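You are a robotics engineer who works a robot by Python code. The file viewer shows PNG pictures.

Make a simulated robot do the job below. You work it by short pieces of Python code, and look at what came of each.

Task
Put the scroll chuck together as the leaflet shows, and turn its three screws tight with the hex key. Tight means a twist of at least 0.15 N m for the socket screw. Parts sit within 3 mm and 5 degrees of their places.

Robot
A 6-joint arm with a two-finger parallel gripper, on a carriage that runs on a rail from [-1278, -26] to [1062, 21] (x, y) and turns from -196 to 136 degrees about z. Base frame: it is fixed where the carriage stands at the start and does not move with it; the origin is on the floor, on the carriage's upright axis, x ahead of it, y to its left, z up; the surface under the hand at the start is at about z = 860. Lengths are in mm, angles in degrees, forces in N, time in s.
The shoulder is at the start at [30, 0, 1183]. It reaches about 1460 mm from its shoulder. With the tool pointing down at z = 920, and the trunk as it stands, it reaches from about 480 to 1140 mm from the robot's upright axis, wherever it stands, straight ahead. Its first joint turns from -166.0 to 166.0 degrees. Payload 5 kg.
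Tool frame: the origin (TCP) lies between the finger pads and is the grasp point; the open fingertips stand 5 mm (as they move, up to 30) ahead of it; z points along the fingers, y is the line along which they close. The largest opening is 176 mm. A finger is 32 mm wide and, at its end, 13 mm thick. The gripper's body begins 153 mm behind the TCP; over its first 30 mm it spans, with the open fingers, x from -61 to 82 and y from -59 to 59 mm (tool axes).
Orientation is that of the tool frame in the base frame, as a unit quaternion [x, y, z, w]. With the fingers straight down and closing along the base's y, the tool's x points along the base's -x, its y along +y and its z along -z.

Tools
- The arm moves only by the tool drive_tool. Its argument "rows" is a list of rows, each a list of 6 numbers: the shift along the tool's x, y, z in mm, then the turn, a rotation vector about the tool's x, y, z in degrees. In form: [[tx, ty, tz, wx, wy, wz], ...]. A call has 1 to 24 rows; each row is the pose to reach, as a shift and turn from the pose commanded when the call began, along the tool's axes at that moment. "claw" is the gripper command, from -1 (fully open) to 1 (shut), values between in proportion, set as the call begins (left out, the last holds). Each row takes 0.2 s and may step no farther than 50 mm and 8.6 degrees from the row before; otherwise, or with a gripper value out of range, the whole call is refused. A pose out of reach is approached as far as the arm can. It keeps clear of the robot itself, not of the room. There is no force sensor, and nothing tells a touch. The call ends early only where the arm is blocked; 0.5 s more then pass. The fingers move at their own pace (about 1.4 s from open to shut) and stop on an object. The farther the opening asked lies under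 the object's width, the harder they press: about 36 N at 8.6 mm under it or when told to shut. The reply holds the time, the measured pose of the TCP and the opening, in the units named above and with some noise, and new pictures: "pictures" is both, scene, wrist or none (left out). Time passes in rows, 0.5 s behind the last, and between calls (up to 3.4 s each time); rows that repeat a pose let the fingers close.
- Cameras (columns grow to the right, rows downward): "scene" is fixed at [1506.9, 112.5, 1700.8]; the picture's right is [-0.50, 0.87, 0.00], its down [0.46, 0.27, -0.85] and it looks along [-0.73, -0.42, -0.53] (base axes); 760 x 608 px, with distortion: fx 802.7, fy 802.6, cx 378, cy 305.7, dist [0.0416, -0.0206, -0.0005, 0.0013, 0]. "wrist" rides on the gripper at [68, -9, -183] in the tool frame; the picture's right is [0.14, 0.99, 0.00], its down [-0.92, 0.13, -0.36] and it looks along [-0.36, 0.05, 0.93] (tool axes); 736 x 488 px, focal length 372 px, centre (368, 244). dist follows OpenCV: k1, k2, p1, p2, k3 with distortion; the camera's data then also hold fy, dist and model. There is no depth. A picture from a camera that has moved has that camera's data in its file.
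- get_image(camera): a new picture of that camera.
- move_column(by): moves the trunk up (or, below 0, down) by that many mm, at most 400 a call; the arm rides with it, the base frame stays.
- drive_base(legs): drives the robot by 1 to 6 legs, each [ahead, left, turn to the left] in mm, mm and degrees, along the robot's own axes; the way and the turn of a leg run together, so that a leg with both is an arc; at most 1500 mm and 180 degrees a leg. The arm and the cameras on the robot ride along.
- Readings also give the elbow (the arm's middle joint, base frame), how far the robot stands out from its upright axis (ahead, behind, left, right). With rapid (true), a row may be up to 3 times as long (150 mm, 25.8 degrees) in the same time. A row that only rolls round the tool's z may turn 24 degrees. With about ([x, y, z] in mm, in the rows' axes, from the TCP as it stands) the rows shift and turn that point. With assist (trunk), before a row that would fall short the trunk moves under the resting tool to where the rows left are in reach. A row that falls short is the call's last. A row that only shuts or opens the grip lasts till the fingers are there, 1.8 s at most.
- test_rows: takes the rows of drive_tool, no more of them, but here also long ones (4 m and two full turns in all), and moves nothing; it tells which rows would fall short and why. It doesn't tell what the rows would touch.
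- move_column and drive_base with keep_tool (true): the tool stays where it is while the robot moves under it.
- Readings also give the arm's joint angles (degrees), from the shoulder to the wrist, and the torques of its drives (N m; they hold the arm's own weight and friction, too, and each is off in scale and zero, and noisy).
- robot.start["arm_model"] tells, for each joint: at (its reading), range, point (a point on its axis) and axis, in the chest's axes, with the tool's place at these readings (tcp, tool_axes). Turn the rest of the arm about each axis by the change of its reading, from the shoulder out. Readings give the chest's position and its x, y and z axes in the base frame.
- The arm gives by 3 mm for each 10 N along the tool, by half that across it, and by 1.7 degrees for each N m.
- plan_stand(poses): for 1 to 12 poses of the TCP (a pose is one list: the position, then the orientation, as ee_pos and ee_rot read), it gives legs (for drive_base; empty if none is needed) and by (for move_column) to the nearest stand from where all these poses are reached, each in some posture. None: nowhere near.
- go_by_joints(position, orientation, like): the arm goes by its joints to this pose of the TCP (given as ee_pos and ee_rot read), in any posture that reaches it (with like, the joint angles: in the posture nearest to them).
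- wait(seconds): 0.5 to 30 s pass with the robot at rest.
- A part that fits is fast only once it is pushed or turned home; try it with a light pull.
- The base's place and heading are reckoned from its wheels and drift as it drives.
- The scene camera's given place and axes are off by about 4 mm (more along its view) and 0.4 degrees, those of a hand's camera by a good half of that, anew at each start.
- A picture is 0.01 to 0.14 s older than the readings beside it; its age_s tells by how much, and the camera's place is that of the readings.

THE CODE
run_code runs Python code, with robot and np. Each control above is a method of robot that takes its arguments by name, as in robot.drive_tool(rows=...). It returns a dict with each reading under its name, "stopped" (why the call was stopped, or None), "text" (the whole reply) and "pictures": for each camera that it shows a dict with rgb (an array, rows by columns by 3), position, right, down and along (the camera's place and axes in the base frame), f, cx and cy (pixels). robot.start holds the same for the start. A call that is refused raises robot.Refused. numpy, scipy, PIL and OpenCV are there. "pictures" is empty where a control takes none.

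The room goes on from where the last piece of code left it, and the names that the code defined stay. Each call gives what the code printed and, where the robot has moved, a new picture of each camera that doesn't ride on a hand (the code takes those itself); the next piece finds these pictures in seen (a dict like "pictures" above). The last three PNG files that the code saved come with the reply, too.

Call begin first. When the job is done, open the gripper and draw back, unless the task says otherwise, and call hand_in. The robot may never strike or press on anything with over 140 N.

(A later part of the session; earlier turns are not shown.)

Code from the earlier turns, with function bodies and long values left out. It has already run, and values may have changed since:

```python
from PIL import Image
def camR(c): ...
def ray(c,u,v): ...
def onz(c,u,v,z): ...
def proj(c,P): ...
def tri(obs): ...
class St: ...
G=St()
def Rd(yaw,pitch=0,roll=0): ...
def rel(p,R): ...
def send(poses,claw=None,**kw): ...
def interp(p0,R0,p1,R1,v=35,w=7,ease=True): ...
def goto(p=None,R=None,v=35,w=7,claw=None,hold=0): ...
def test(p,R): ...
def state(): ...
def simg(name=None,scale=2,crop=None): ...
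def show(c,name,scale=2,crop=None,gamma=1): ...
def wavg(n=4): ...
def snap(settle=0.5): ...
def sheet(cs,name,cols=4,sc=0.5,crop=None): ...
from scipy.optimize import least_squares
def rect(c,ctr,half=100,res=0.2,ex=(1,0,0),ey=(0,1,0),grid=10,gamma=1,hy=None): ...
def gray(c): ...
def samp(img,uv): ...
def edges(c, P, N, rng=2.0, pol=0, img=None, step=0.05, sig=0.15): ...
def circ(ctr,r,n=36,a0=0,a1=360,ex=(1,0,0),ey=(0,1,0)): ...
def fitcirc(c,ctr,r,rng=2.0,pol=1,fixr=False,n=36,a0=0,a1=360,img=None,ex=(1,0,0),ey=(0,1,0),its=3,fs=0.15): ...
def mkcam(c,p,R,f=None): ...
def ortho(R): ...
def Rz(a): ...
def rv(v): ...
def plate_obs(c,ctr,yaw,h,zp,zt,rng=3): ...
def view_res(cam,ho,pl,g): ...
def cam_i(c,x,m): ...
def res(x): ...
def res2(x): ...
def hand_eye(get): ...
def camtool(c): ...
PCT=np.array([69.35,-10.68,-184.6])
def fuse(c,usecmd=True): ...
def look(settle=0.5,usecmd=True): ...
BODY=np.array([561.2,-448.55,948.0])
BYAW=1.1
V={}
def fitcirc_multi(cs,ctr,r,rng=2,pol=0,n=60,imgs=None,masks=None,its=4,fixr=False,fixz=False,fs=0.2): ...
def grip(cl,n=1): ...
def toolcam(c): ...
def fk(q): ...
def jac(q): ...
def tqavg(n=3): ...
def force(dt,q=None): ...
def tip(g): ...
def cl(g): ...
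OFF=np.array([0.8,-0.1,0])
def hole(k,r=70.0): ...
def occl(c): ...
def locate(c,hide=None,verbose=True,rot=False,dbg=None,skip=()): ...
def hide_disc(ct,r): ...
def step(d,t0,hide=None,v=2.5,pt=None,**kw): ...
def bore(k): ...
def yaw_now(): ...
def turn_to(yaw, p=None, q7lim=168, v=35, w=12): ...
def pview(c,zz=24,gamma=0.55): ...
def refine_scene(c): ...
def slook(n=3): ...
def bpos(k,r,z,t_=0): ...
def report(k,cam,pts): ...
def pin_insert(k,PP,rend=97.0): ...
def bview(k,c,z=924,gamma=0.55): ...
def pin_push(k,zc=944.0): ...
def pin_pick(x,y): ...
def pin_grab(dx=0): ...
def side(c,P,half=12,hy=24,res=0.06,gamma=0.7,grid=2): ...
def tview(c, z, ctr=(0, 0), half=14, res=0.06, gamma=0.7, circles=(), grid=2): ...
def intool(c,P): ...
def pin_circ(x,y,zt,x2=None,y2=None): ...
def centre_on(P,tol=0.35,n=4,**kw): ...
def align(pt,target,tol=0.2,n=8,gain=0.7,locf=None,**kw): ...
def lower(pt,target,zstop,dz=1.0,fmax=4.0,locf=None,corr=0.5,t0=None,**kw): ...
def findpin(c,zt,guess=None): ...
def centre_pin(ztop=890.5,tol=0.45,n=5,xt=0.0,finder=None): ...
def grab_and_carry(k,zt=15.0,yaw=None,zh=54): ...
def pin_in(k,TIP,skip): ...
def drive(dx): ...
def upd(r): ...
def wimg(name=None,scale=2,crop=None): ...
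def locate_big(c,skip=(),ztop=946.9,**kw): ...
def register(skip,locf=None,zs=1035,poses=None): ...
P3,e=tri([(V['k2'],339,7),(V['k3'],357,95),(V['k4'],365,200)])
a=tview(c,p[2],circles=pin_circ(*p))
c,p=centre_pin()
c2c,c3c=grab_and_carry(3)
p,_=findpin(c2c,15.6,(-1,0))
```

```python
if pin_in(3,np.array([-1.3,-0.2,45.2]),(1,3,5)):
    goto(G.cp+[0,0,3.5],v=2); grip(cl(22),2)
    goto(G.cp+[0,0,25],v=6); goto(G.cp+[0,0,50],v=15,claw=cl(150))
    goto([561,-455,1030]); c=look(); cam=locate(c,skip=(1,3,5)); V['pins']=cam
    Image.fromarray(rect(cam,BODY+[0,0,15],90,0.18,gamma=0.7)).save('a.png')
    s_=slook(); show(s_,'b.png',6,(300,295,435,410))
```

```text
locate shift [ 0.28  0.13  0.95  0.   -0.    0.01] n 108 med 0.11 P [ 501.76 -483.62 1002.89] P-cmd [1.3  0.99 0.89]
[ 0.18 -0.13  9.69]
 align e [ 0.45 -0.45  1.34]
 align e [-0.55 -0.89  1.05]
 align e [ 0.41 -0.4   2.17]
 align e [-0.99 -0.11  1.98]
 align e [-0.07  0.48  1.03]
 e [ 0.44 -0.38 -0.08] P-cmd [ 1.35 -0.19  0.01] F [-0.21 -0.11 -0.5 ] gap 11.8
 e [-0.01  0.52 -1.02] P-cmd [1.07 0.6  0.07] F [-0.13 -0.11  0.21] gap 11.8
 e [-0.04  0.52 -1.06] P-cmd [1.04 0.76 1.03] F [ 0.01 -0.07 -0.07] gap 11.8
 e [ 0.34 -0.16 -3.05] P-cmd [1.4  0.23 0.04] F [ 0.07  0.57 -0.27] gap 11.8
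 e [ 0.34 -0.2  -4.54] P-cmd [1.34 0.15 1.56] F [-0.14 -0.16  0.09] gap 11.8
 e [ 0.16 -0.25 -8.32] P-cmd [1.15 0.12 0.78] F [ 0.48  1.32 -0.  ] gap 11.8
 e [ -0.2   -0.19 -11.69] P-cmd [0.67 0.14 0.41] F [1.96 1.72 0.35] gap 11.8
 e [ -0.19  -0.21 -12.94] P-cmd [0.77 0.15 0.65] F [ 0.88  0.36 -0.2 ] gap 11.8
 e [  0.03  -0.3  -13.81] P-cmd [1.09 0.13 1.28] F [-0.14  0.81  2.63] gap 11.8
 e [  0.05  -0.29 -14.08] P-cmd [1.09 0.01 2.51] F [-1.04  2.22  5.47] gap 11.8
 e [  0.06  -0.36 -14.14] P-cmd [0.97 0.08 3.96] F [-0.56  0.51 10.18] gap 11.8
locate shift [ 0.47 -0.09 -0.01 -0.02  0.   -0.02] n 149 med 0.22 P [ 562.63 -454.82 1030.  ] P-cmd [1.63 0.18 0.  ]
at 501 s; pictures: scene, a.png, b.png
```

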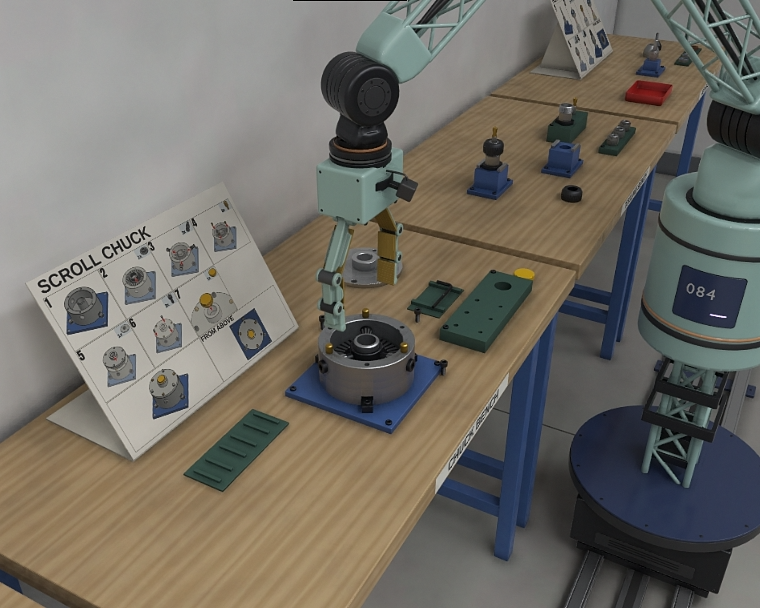

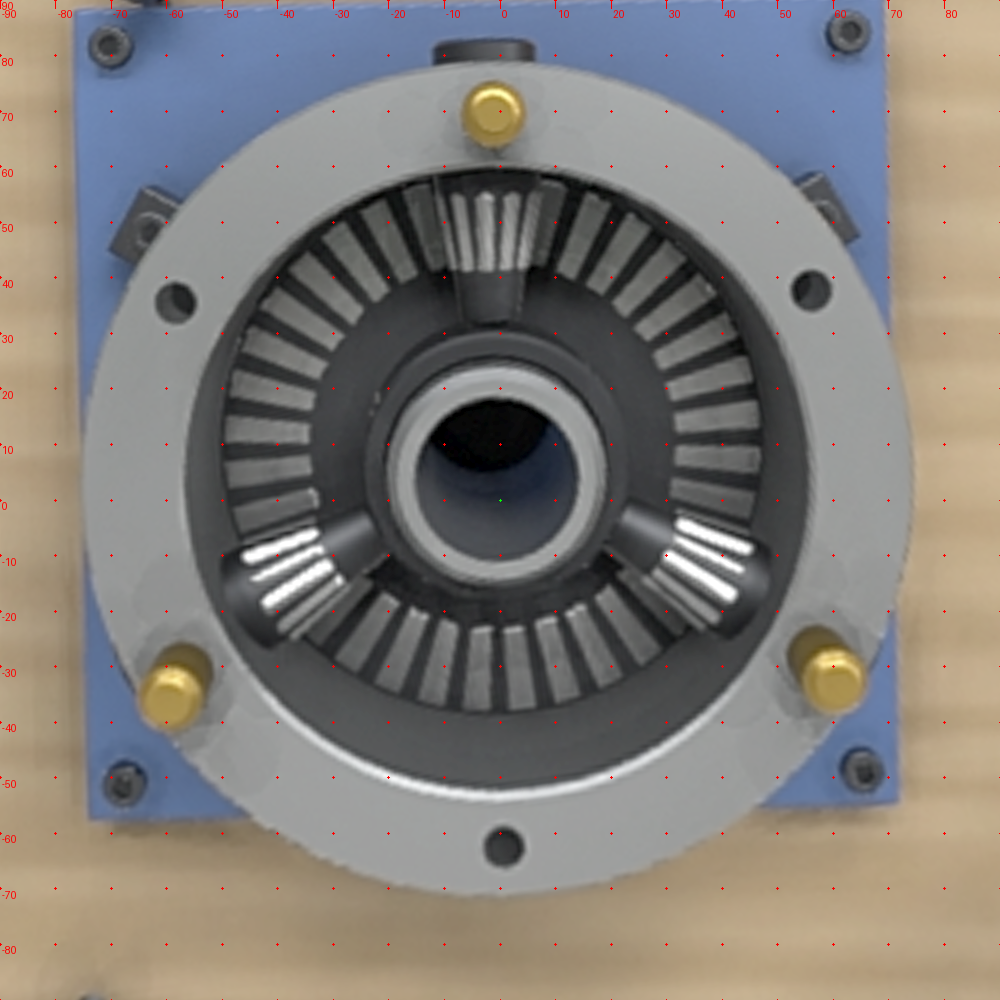

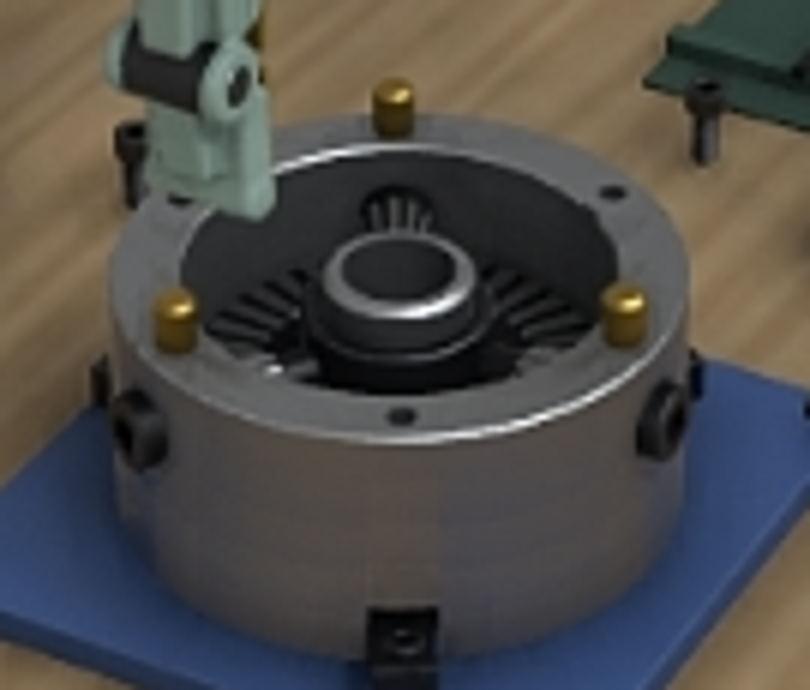

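```python
goto([350,-560,1030]); goto([225,-654,990]); V['c1']=look()
goto([225,-630,960],Rd(90,-30),v=20); V['c2']=look(); state()
goto([225,-654,990],Rd(90,0),v=20); turn_to(180,[225,-654,980]); V['c3']=look()
goto([225,-654,970],Rd(180,20),v=20); V['c4']=look(); state()
goto([225,-654,980],Rd(180,0),v=20)
sheet([rect(V[k],[225,-654,871],95,0.27,gamma=0.8) for k in ('c1','c2','c3','c4')],'a.png',2,1)
show(V['c2'],'b.png',3,(180,80,560,380))
```

```text
p [ 225.94 -629.39  961.04] dp [0.94 0.61 1.04] dR [ 0.26  0.1  -0.01] gap 149.7 q [  49.4   35.9    0.   126.  -105.4   19.6  142.8] tq [  0.17 -64.86   1.27 -11.26  -0.66   0.87  -0.14] t 507.8
p [ 226.01 -652.09  970.24] dp [1.01 1.91 0.24] dR [-0.21 -0.19  0.09] gap 149.7 q [ 51.9  44.4   0.   95.7 -19.5  53.9 -38.7] tq [  0.31 -80.87   1.62 -16.19  -0.89   0.58  -0.1 ] t 515.3
at 516 s; pictures: scene, a.png, b.png
```

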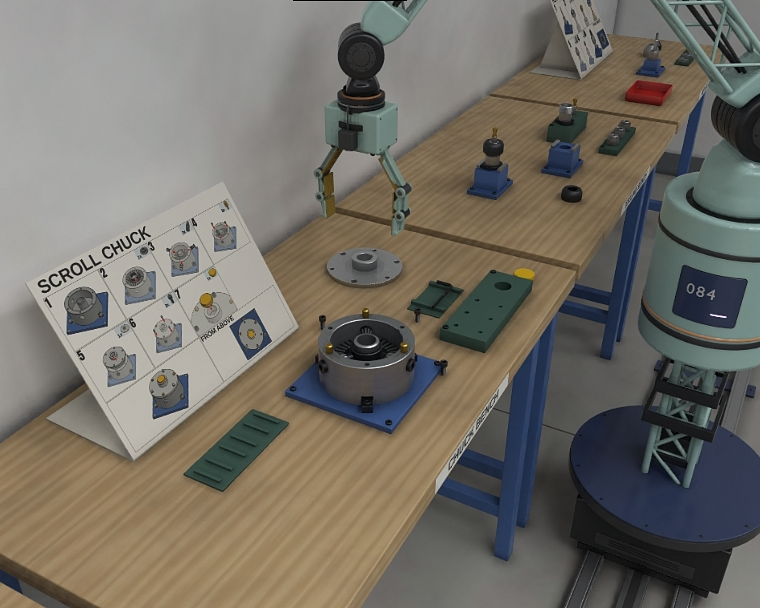

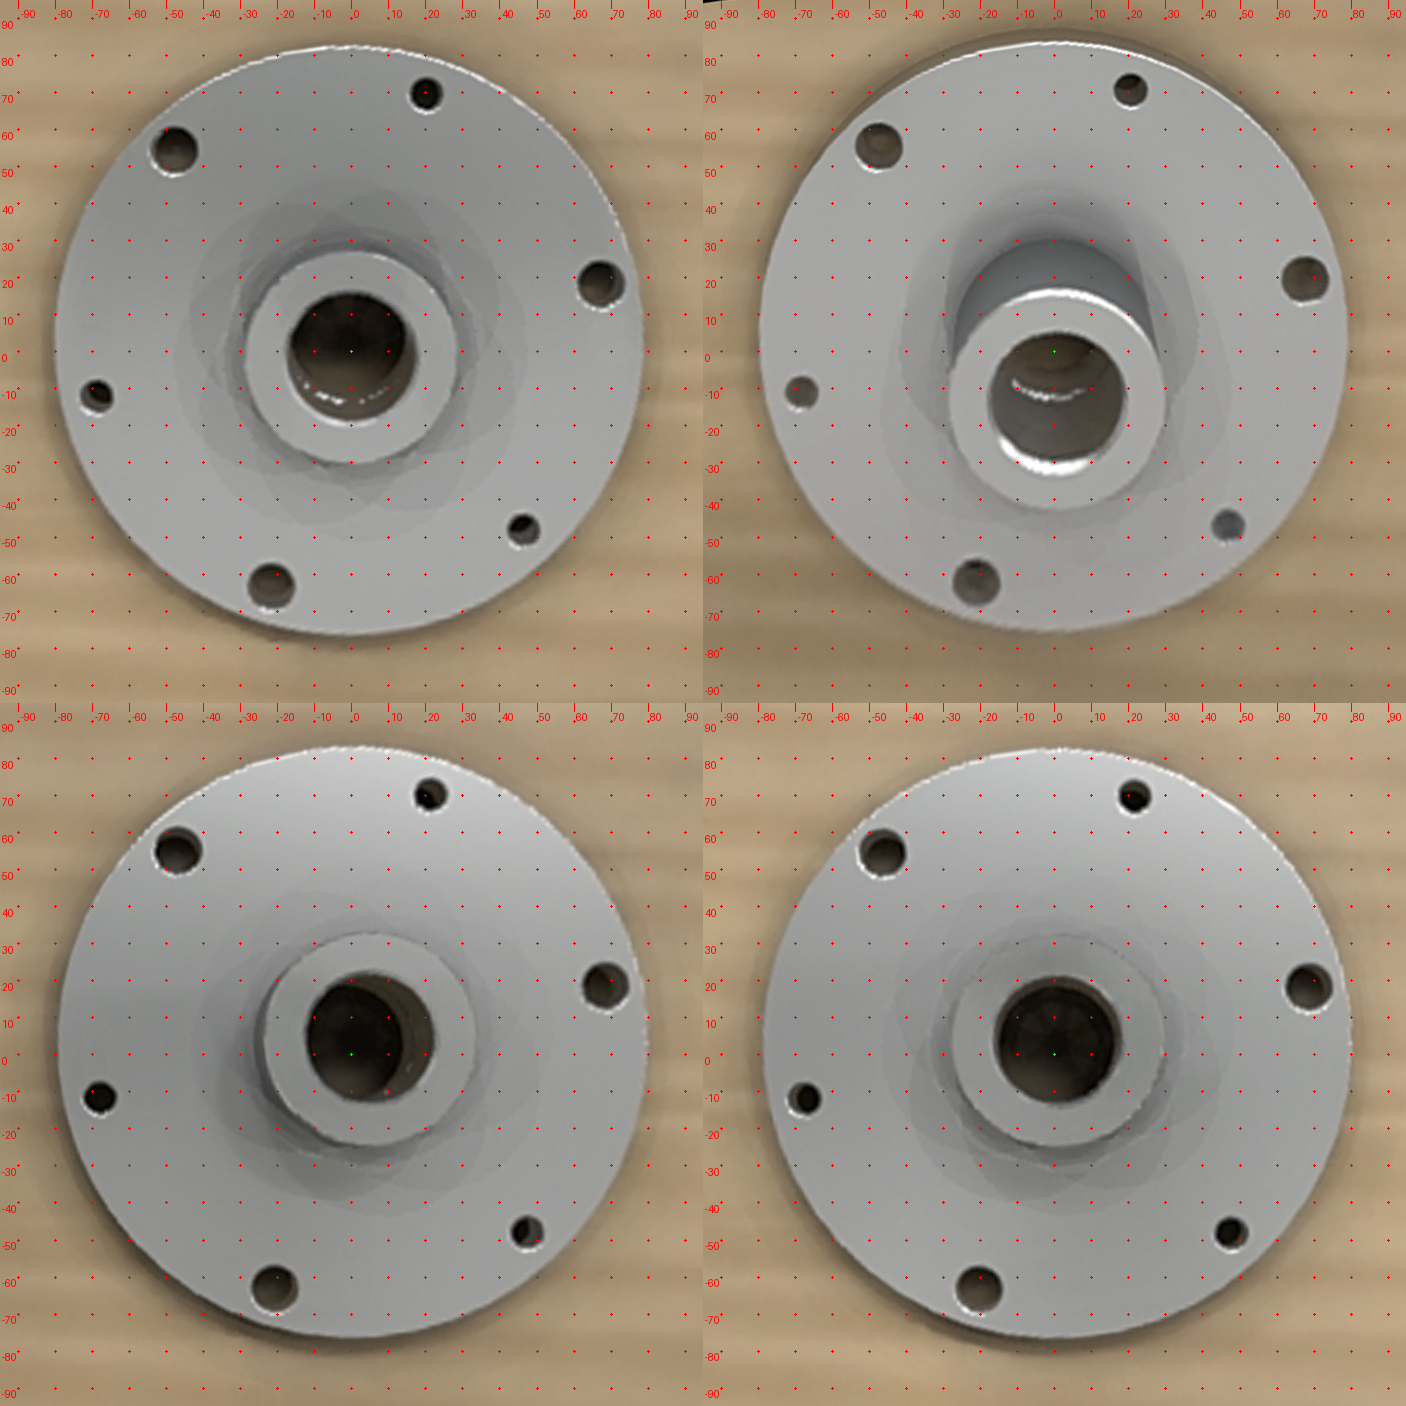

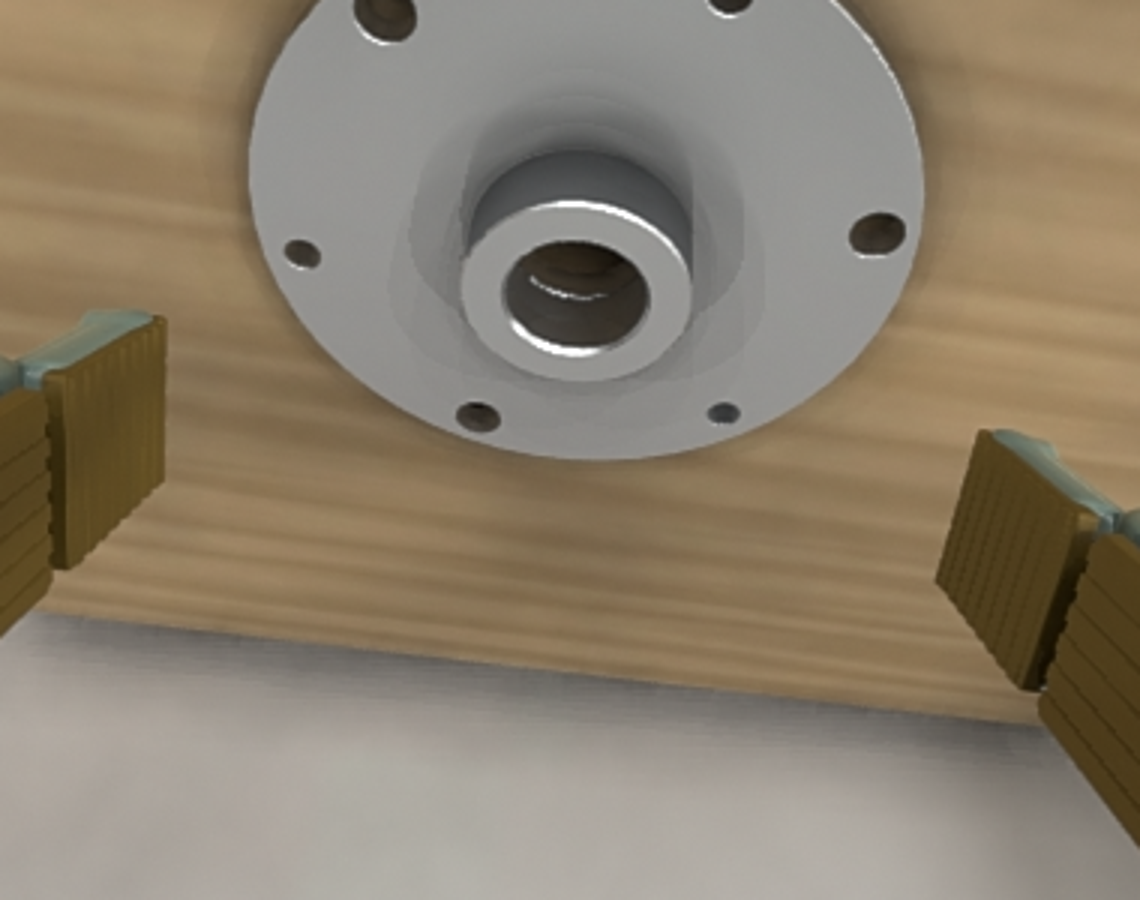

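```python
def cover_holes(c,ctr,yaw,ks=range(6),ex=(1,0,0),ey=(0,1,0),rng=2):
    out={}; ex=np.array(ex,float); ey=np.array(ey,float)
    for k in ks:
        a=np.radians(yaw+60*k); h=np.array(ctr,float)+70*(np.cos(a)*ex+np.sin(a)*ey)
        ct,r,e=fitcirc(c,h,6.3 if k%2==0 else 4.5,rng,1,ex=ex,ey=ey); out[k]=(proj(c,ct)[0],r,e)
    return out
obs=[(V[k],cover_holes(V[k],[225,-650.5,869],12.3,rng=3)) for k in ('c1','c2','c3','c4')]
def f(x):
    return np.concatenate([proj(c,[x[0]+70*np.cos(np.radians(x[3]+60*k)),x[1]+70*np.sin(np.radians(x[3]+60*k)),x[2]])[0]-h[k][0] for c,h in obs for k in h])
o=least_squares(f,[225,-650.5,869,12.3]); print(o.x,np.std(o.fun),[[round(h[k][1],2) for k in h] for c,h in obs]); CV=o.x
print(fitcirc_multi([V[k] for k in ('c1','c2','c3','c4')],[CV[0],CV[1],887],16.3,2,1))
turn_to(CV[3]+120,np.array([CV[0],CV[1],930])-OFF,v=15); grip(cl(72)); c=look(); show(c,'a.png')
print(intool(c,CV[:3]))
```

```text
[ 225.03 -650.64  870.18   12.54] 0.5335624075085331 [[np.float64(6.36), np.float64(4.39), np.float64(6.29), np.float64(4.44), np.float64(6.33), np.float64(4.32)], [np.float64(6.4), np.float64(4.52), np.float64(6.37), np.float64(4.42), np.float64(6.43), np.float64(4.4)], [np.float64(6.3), np.float64(4.44), np.float64(6.43), np.float64(4.32), np.float64(6.3), np.float64(4.4)], [np.float64(6.36), np.float64(4.41), np.float64(6.39), np.float64(4.41), np.float64(6.29), np.float64(4.38)]]
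(array([ 225.31, -650.61,  889.08,   16.31]), np.float64(0.20729759197314016))
[-0.01 -0.75 59.57]
at 520 s; pictures: scene, a.png
```

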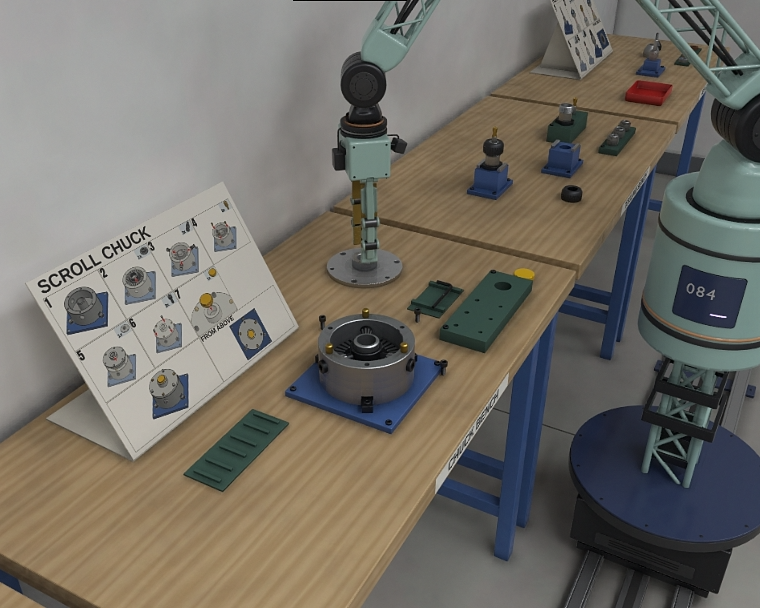

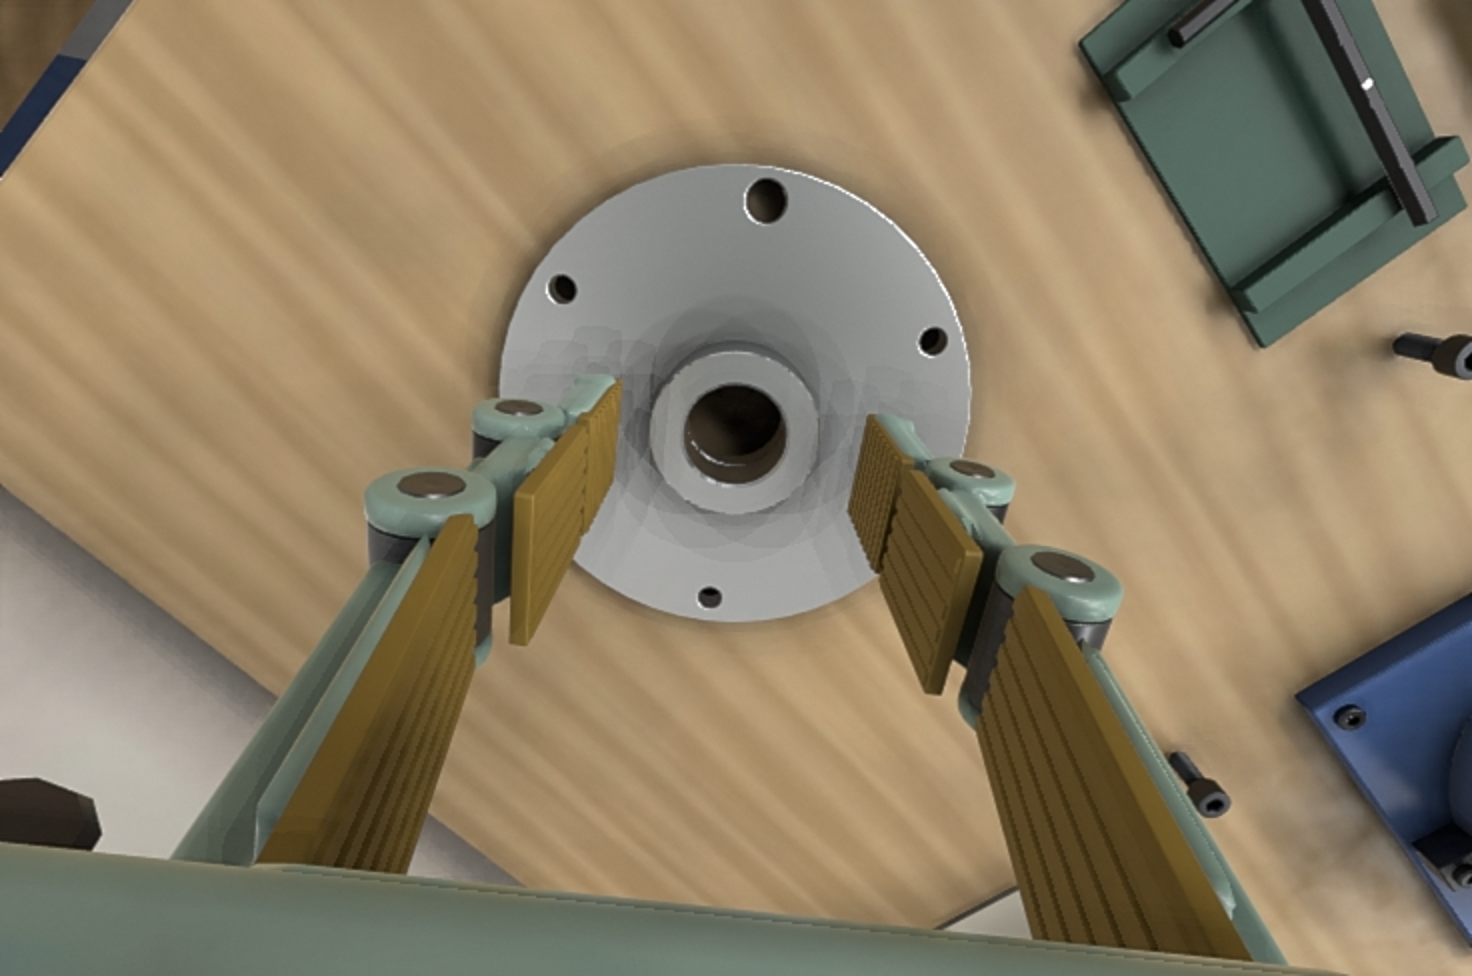

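```python
goto([G.cp[0],G.cp[1],903.6],v=8); c=look(); t0=tqavg(2)
def cover_in_tool(c,x0=(0,0,33.3,0)):
    tc=toolcam(c); x=np.array(list(x0)+[0,0],float)
    for it in range(2):
        h=cover_holes(tc,x[:3],x[3],ks=(0,1,3,5),rng=2.5)
        def f(x):
            R=rv([x[4],x[5],0])@Rz(x[3])
            return np.r_[np.concatenate([proj(tc,x[:3]+R@(70*np.array([np.cos(np.radians(60*k)),np.sin(np.radians(60*k)),0])))[0]-h[k][0] for k in h])/0.1,x[4:]/0.5]
        o=least_squares(f,x); x=o.x
    return x,np.abs(o.fun[:-2]).max()*0.1
print(cover_in_tool(c),c['P'])
grip(cl(60),2); grip(1,3); c1=look(usecmd=False); print(cover_in_tool(c1),G.gap)
goto(G.cp+[0,0,20],v=5,hold=3); c2=look(usecmd=False); print(cover_in_tool(c2)); state(); print(force(tqavg(2)-t0))
show(c2,'a.png',1.5)
```

```text
(array([ 0.77,  0.01, 35.19, -0.18,  0.04, -0.03]), np.float64(0.07458853153741529)) [ 225.32 -650.69  904.93]
(array([ 0.49,  0.07, 35.38, -0.2 ,  0.15, -0.  ]), np.float64(0.09212246979723204)) 53.4
(array([ 0.57,  0.11, 35.33, -0.18,  0.26, -0.05]), np.float64(0.10153326125805506))
p [ 225.61 -650.99  924.94] dp [ 1.38 -0.45  1.34] dR [ 0.    0.   -0.15] gap 53.4 q [ 58.6  42.4   0.  105.7   0.   32.  -11.2] tq [  0.38 -92.06   1.34 -19.61  -0.39   0.01  -0.17] t 527.8
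[  0.1    0.02 -19.64]
at 529 s; pictures: scene, a.png
```

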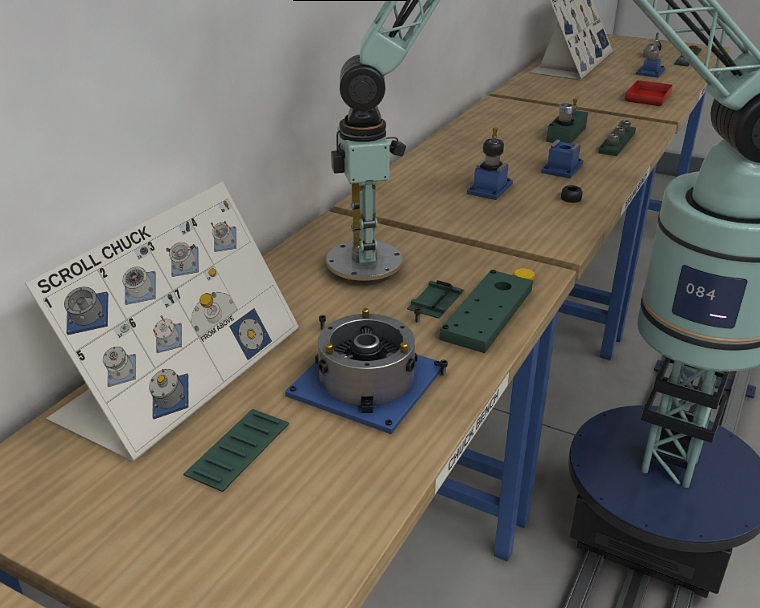

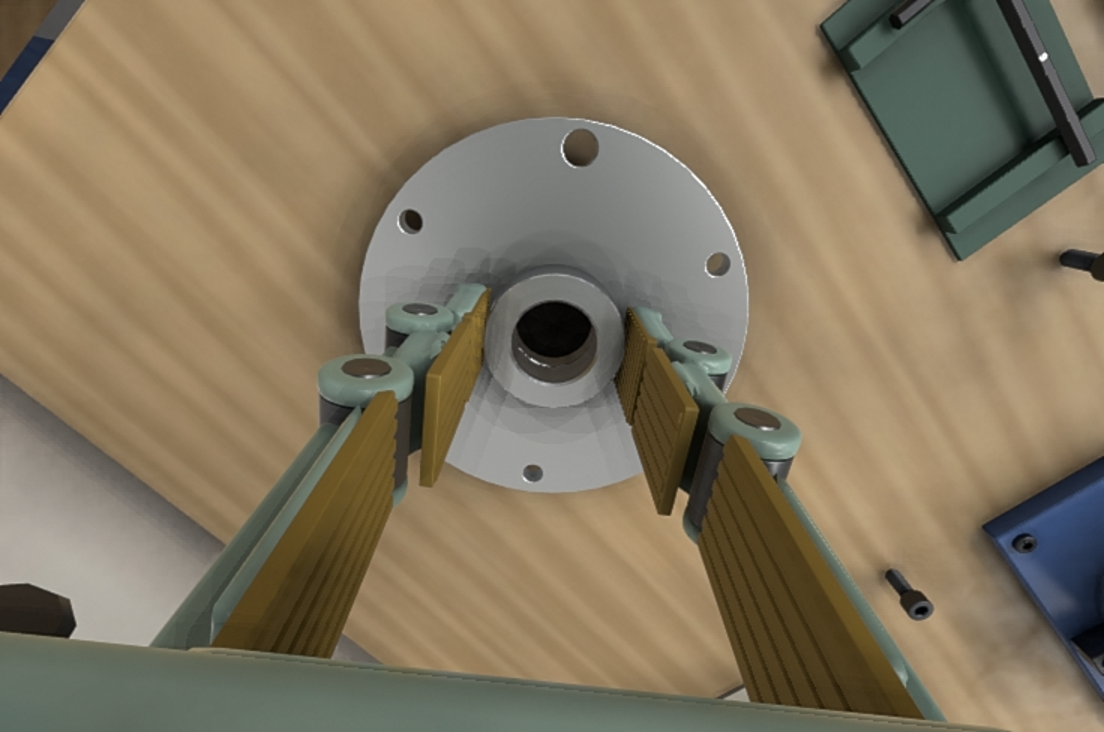

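```python
goto([G.cp[0],G.cp[1],1040],v=15); turn_to(110,[330,-480,1040],v=20); turn_to(90.95,[560,-449,1040],v=20)
goto([559.8,-449.3,1012],v=6); c=look(); state()
cv,err=cover_in_tool(c,(0.5,0.1,35.3,-0.2)); print(cv,err); CT=cv[:3]
hc=hide_disc(CT,83); ALL=(0,1,2,3,4,5)
cam=locate(c,hc,skip=ALL,dbg='a.png',rot=True)
print('e',cam['P']+cam['R']@CT-BODY,'yaw',np.degrees(np.arctan2(cam['R'][1,0],cam['R'][0,0]))-cv[3])
Image.fromarray(tview(c,35.3,(70.5,0),10,0.03)).save('b.png')
```

```text
p [ 560.54 -449.17 1012.74] dp [0.74 0.13 0.74] dR [0.16 0.   0.12] gap 53.4 q [31.4 42.8  0.  89.3  0.2 48.  57.1] tq [   0.62 -100.42    1.56  -24.75   -0.37   -0.11   -0.05] t 539.9
[ 0.64 -0.05 35.71 -0.19 -0.09 -0.38] 0.13725485872853938
locate shift [-0.   -0.59  0.72  0.    0.   -0.04] n 63 med 0.1 P [ 560.18 -449.64 1013.29] P-cmd [ 0.38 -0.34  1.29]
e [-1.09 -0.31 29.59] yaw 91.26955792453617
at 540 s; pictures: scene, a.png, b.png
```

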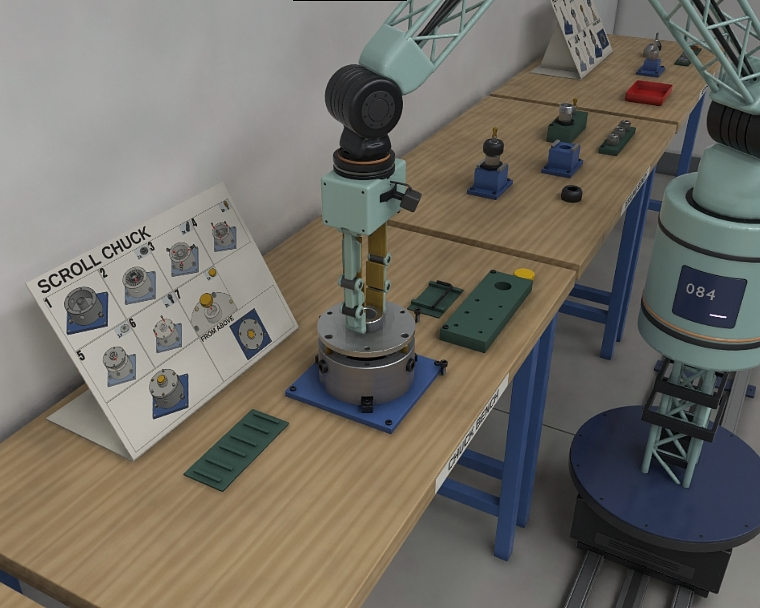

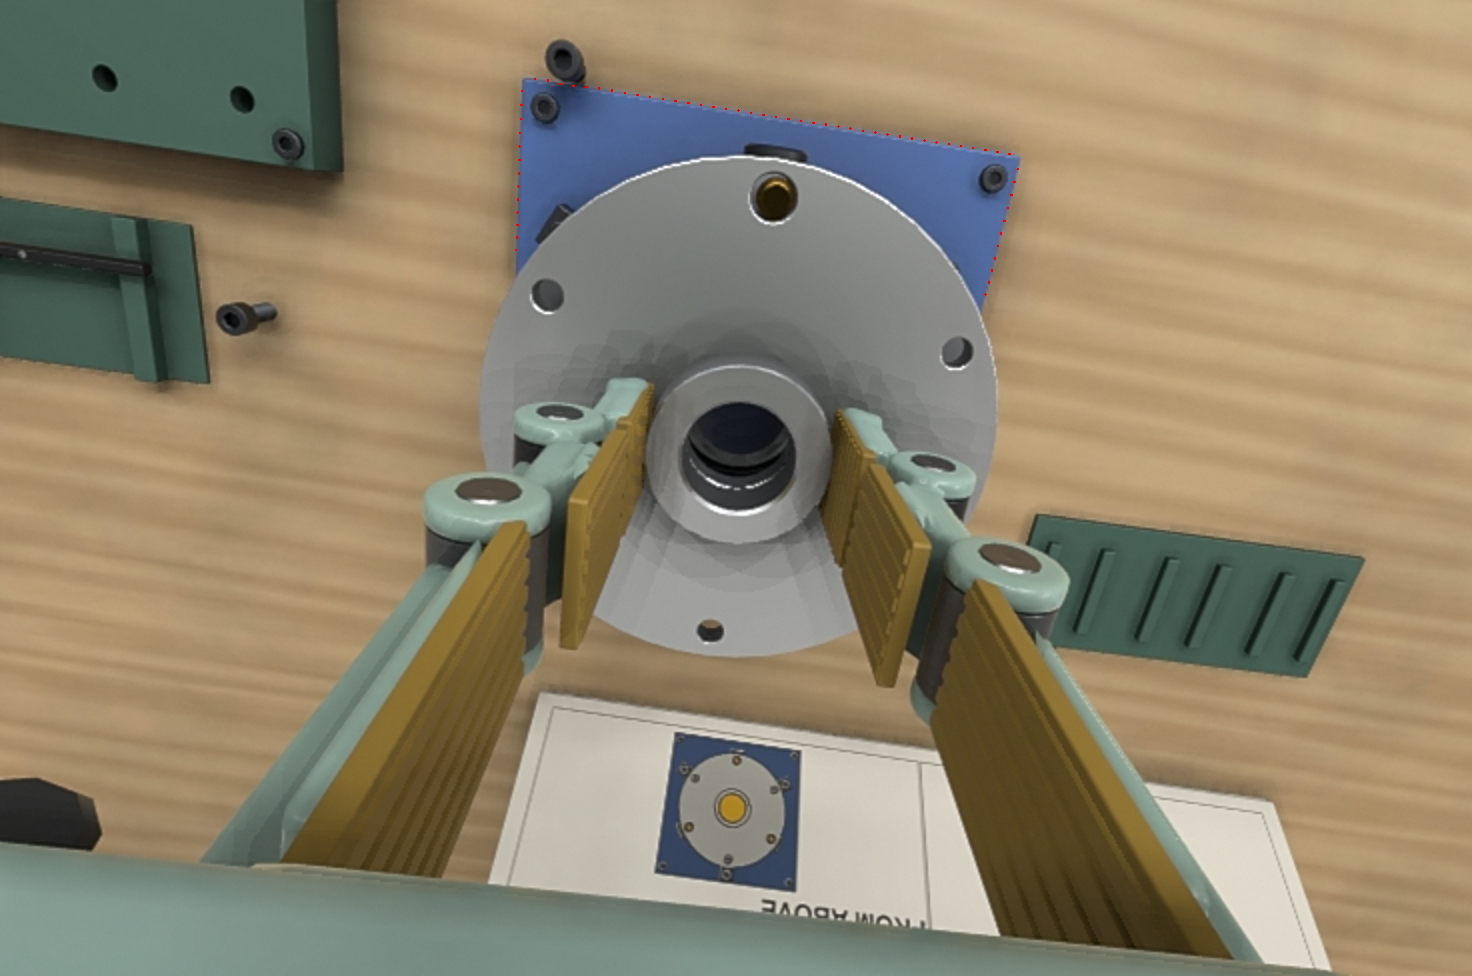

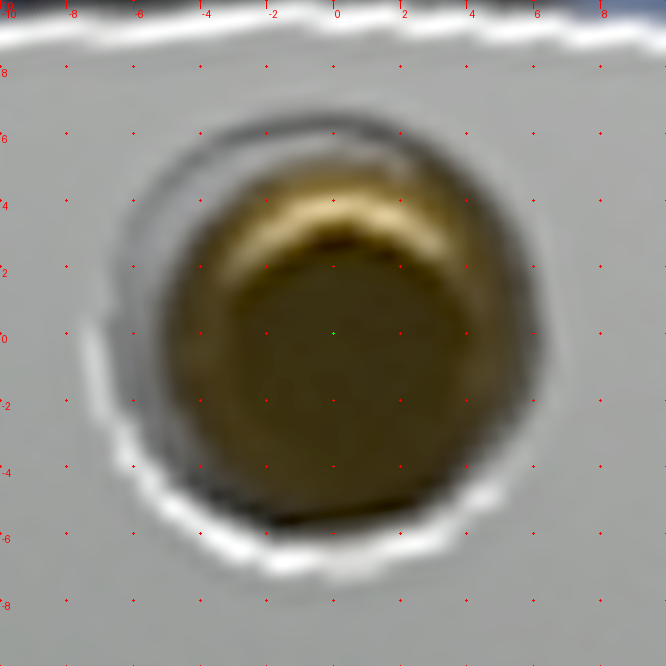

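```python
goto(G.cp+[1.0,0.2,-2],Rd(90.8),v=2)
align(CT,BODY,tol=0.5,gain=0.5,hide=hc,skip=ALL)
e,F=lower(CT,BODY,18,dz=1.5,corr=0.3,fmax=6,hide=hc,skip=ALL)
if F[2]<6: e,F=lower(CT,BODY,5,dz=lambda z:2.5 if z>13 else 1.5,fmax=24,corr=0.3,t0=G.t0,hide=hc,skip=ALL)
show(G.cam,'a.png',4,(220,60,520,340))
```

```text
align e [ 0.42  0.07 28.13]
 e [ 0.79  0.4  25.82] P-cmd [1.43 0.21 1.02] F [-0.03 -0.09  0.38] gap 53.4
 e [-0.33  1.29 23.31] P-cmd [0.57 1.27 0.02] F [-0.27 -0.2  -0.3 ] gap 53.4
 e [-0.16 -0.64 21.93] P-cmd [ 0.55 -0.32  0.14] F [-0.31 -0.3   0.1 ] gap 53.4
 e [ 0.14 -0.06 21.33] P-cmd [0.93 0.04 1.03] F [-0.13 -0.06  0.57] gap 53.4
 e [ 0.47  0.36 19.31] P-cmd [1.23 0.48 0.51] F [-0.27  0.44  1.05] gap 53.4
 e [ 0.21 -0.39 17.31] P-cmd [ 1.1  -0.22  0.01] F [-0.11 -0.35  0.16] gap 53.4
 e [-0.01  0.33 15.72] P-cmd [0.91 0.42 0.92] F [-0.1   0.03  0.88] gap 53.4
 e [ 0.51  0.8  12.38] P-cmd [1.45 1.06 0.09] F [ 0.11 -0.01  0.2 ] gap 53.4
 e [ 0.2  -0.   11.81] P-cmd [1.35 0.47 1.02] F [ 0.08 -0.16  0.18] gap 53.4
 e [ 0.23 -0.19  9.98] P-cmd [1.4  0.26 0.69] F [-0.05 -0.36  0.47] gap 53.4
 e [-0.82 -0.08  9.91] P-cmd [0.43 0.31 2.12] F [0.66 0.11 6.73] gap 53.4
 e [-0.85 -0.04  9.94] P-cmd [0.16 0.31 3.64] F [-0.33  0.37 11.63] gap 53.4
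 e [-0.85 -0.04  9.91] P-cmd [-0.1   0.29  5.11] F [-0.32  0.08 15.54] gap 53.4
 e [-0.84 -0.04  9.92] P-cmd [-0.34  0.25  6.63] F [-1.94  2.32 20.75] gap 54.3
 e [-0.95 -0.07  9.91] P-cmd [-0.7   0.18  8.11] F [-4.11  1.41 23.62] gap 54.3
 e [-0.9  -0.09  9.88] P-cmd [-0.92  0.15  9.58] F [-4.22  1.39 25.59] gap 54.3
at 560 s; pictures: scene, a.png
```

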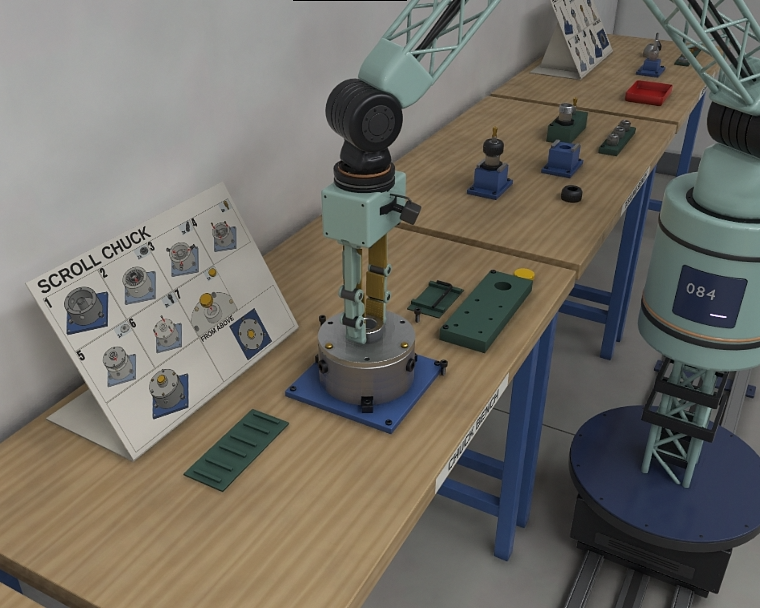

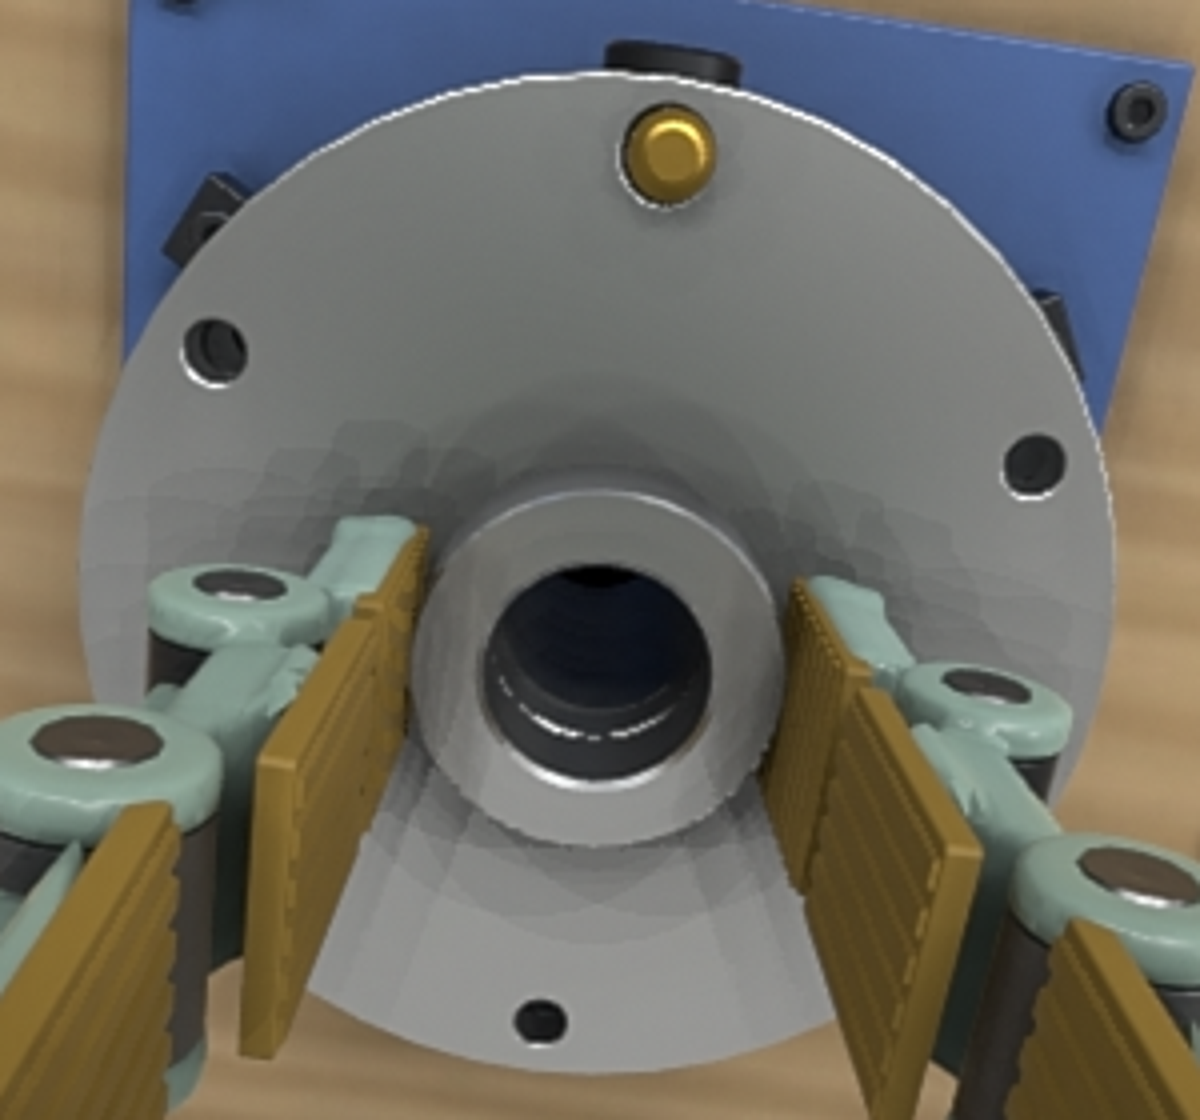

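```python
t0=G.t0
goto(G.cp+[-1.0,0,9.5],v=2)
for i in range(8):
    F=force(tqavg(1)-t0); c=look(0,False); cam=locate(c,hc,skip=ALL,verbose=False); cv,_=cover_in_tool(c,(0.5,0.1,35.5,-0.2))
    e=cam['P']+cam['R']@CT-BODY; yw=np.degrees(np.arctan2(cam['R'][1,0],cam['R'][0,0]))-cv[3]
    print(e,yw,cv,F,cam['P']-G.cp)
    if np.hypot(e[0],e[1])<0.25: break
    goto(G.cp-np.array([e[0],e[1],0])*0.5,v=2)
G.cam=cam
```

```text
[-0.26 -0.33 10.04] 90.94896848814183 [ 0.66 -0.   35.53 -0.2   0.08 -0.27] [-0.78  0.12  3.15] [0.66 0.01 0.24]
[-0.18 -0.49 10.08] 90.96202056310945 [ 0.66  0.01 35.56 -0.2   0.05 -0.22] [-0.13  0.26  2.86] [ 0.62 -0.29  0.29]
[-0.77 -0.38 10.14] 90.93621241943761 [ 0.65  0.03 35.59 -0.18  0.2  -0.22] [0.07 0.01 1.44] [-0.07 -0.44  0.35]
[ 0.4  -0.7  10.13] 91.009623314555 [ 0.64 -0.02 35.61 -0.2   0.03 -0.26] [-1.02  0.26  5.7 ] [ 0.71 -0.97  0.33]
[ 0.04 -0.31 10.12] 90.83168946921677 [ 0.63  0.   35.67 -0.2   0.1  -0.19] [ 0.03 -0.34  6.35] [ 0.55 -0.89  0.32]
[ 0.14 -0.12 10.16] 90.92545515438152 [ 0.61 -0.   35.68 -0.2   0.1  -0.2 ] [ 0.1  -0.51  5.92] [ 0.68 -0.86  0.36]
at 567 s; pictures: scene
```

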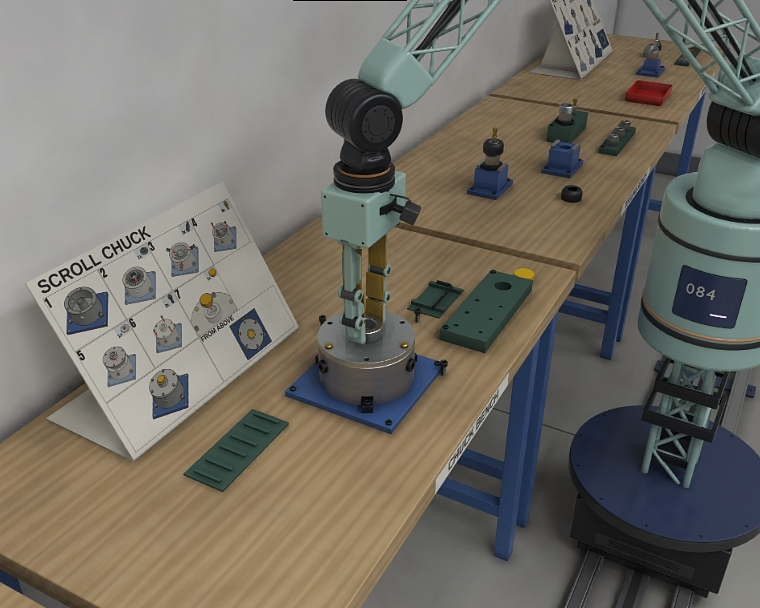

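```python
goto(G.cp+[0,0,-5],v=3); F=force(tqavg(1)-t0); c=look(0,False); cam=locate(c,hc,skip=ALL,verbose=False); print(cam['P']+cam['R']@CT-BODY,F)
grip(cl(72),3); goto(G.cp+[0,0,30],v=6); goto(G.cp+[0,0,15],claw=cl(150))
ZC=958.0
COV=dict(c=np.array([BODY[0],BODY[1],ZC]),yaw=BYAW)
c=look(); cam=locate(c,skip=ALL,hide=lambda cam,P: np.zeros(len(P),bool),rot=True)
h=cover_holes(cam,COV['c'],BYAW+90,ks=(1,3,5))
HS=np.array([onz(cam,*h[k][0],ZC) for k in (5,1,3)]); print(HS-np.array([hole(k) for k in (0,2,4)]),[h[k][1] for k in h])
ims=[]
for k in (0,2,4):
    # put the camera right above the hole
    goto(hole(k)-Rd(yaw_now())@np.array([PCT[0],PCT[1],0])+[0,0,85]-OFF,v=20); c=look(); cam=locate(c,skip=ALL,verbose=False)
    ims.append(rect(cam,hole(k)+[0,0,10],9,0.04,grid=1,gamma=0.55))
sheet(ims,'a.png',3,1)
```

```text
[ 0.17 -0.02 10.05] [-3.06 -2.53 17.23]
locate shift [-0.1   0.01  0.03  0.04  0.02 -0.06] n 91 med 0.11 P [ 562.42 -448.02 1033.98] P-cmd [1.68 0.48 0.48]
[[ 0.24 -0.34 10.  ]
 [ 0.25  0.17 10.  ]
 [-0.29  0.03 10.  ]] [np.float64(4.472785234490697), np.float64(4.343986337707152), np.float64(4.484205024462719)]
at 579 s; pictures: scene, a.png
```

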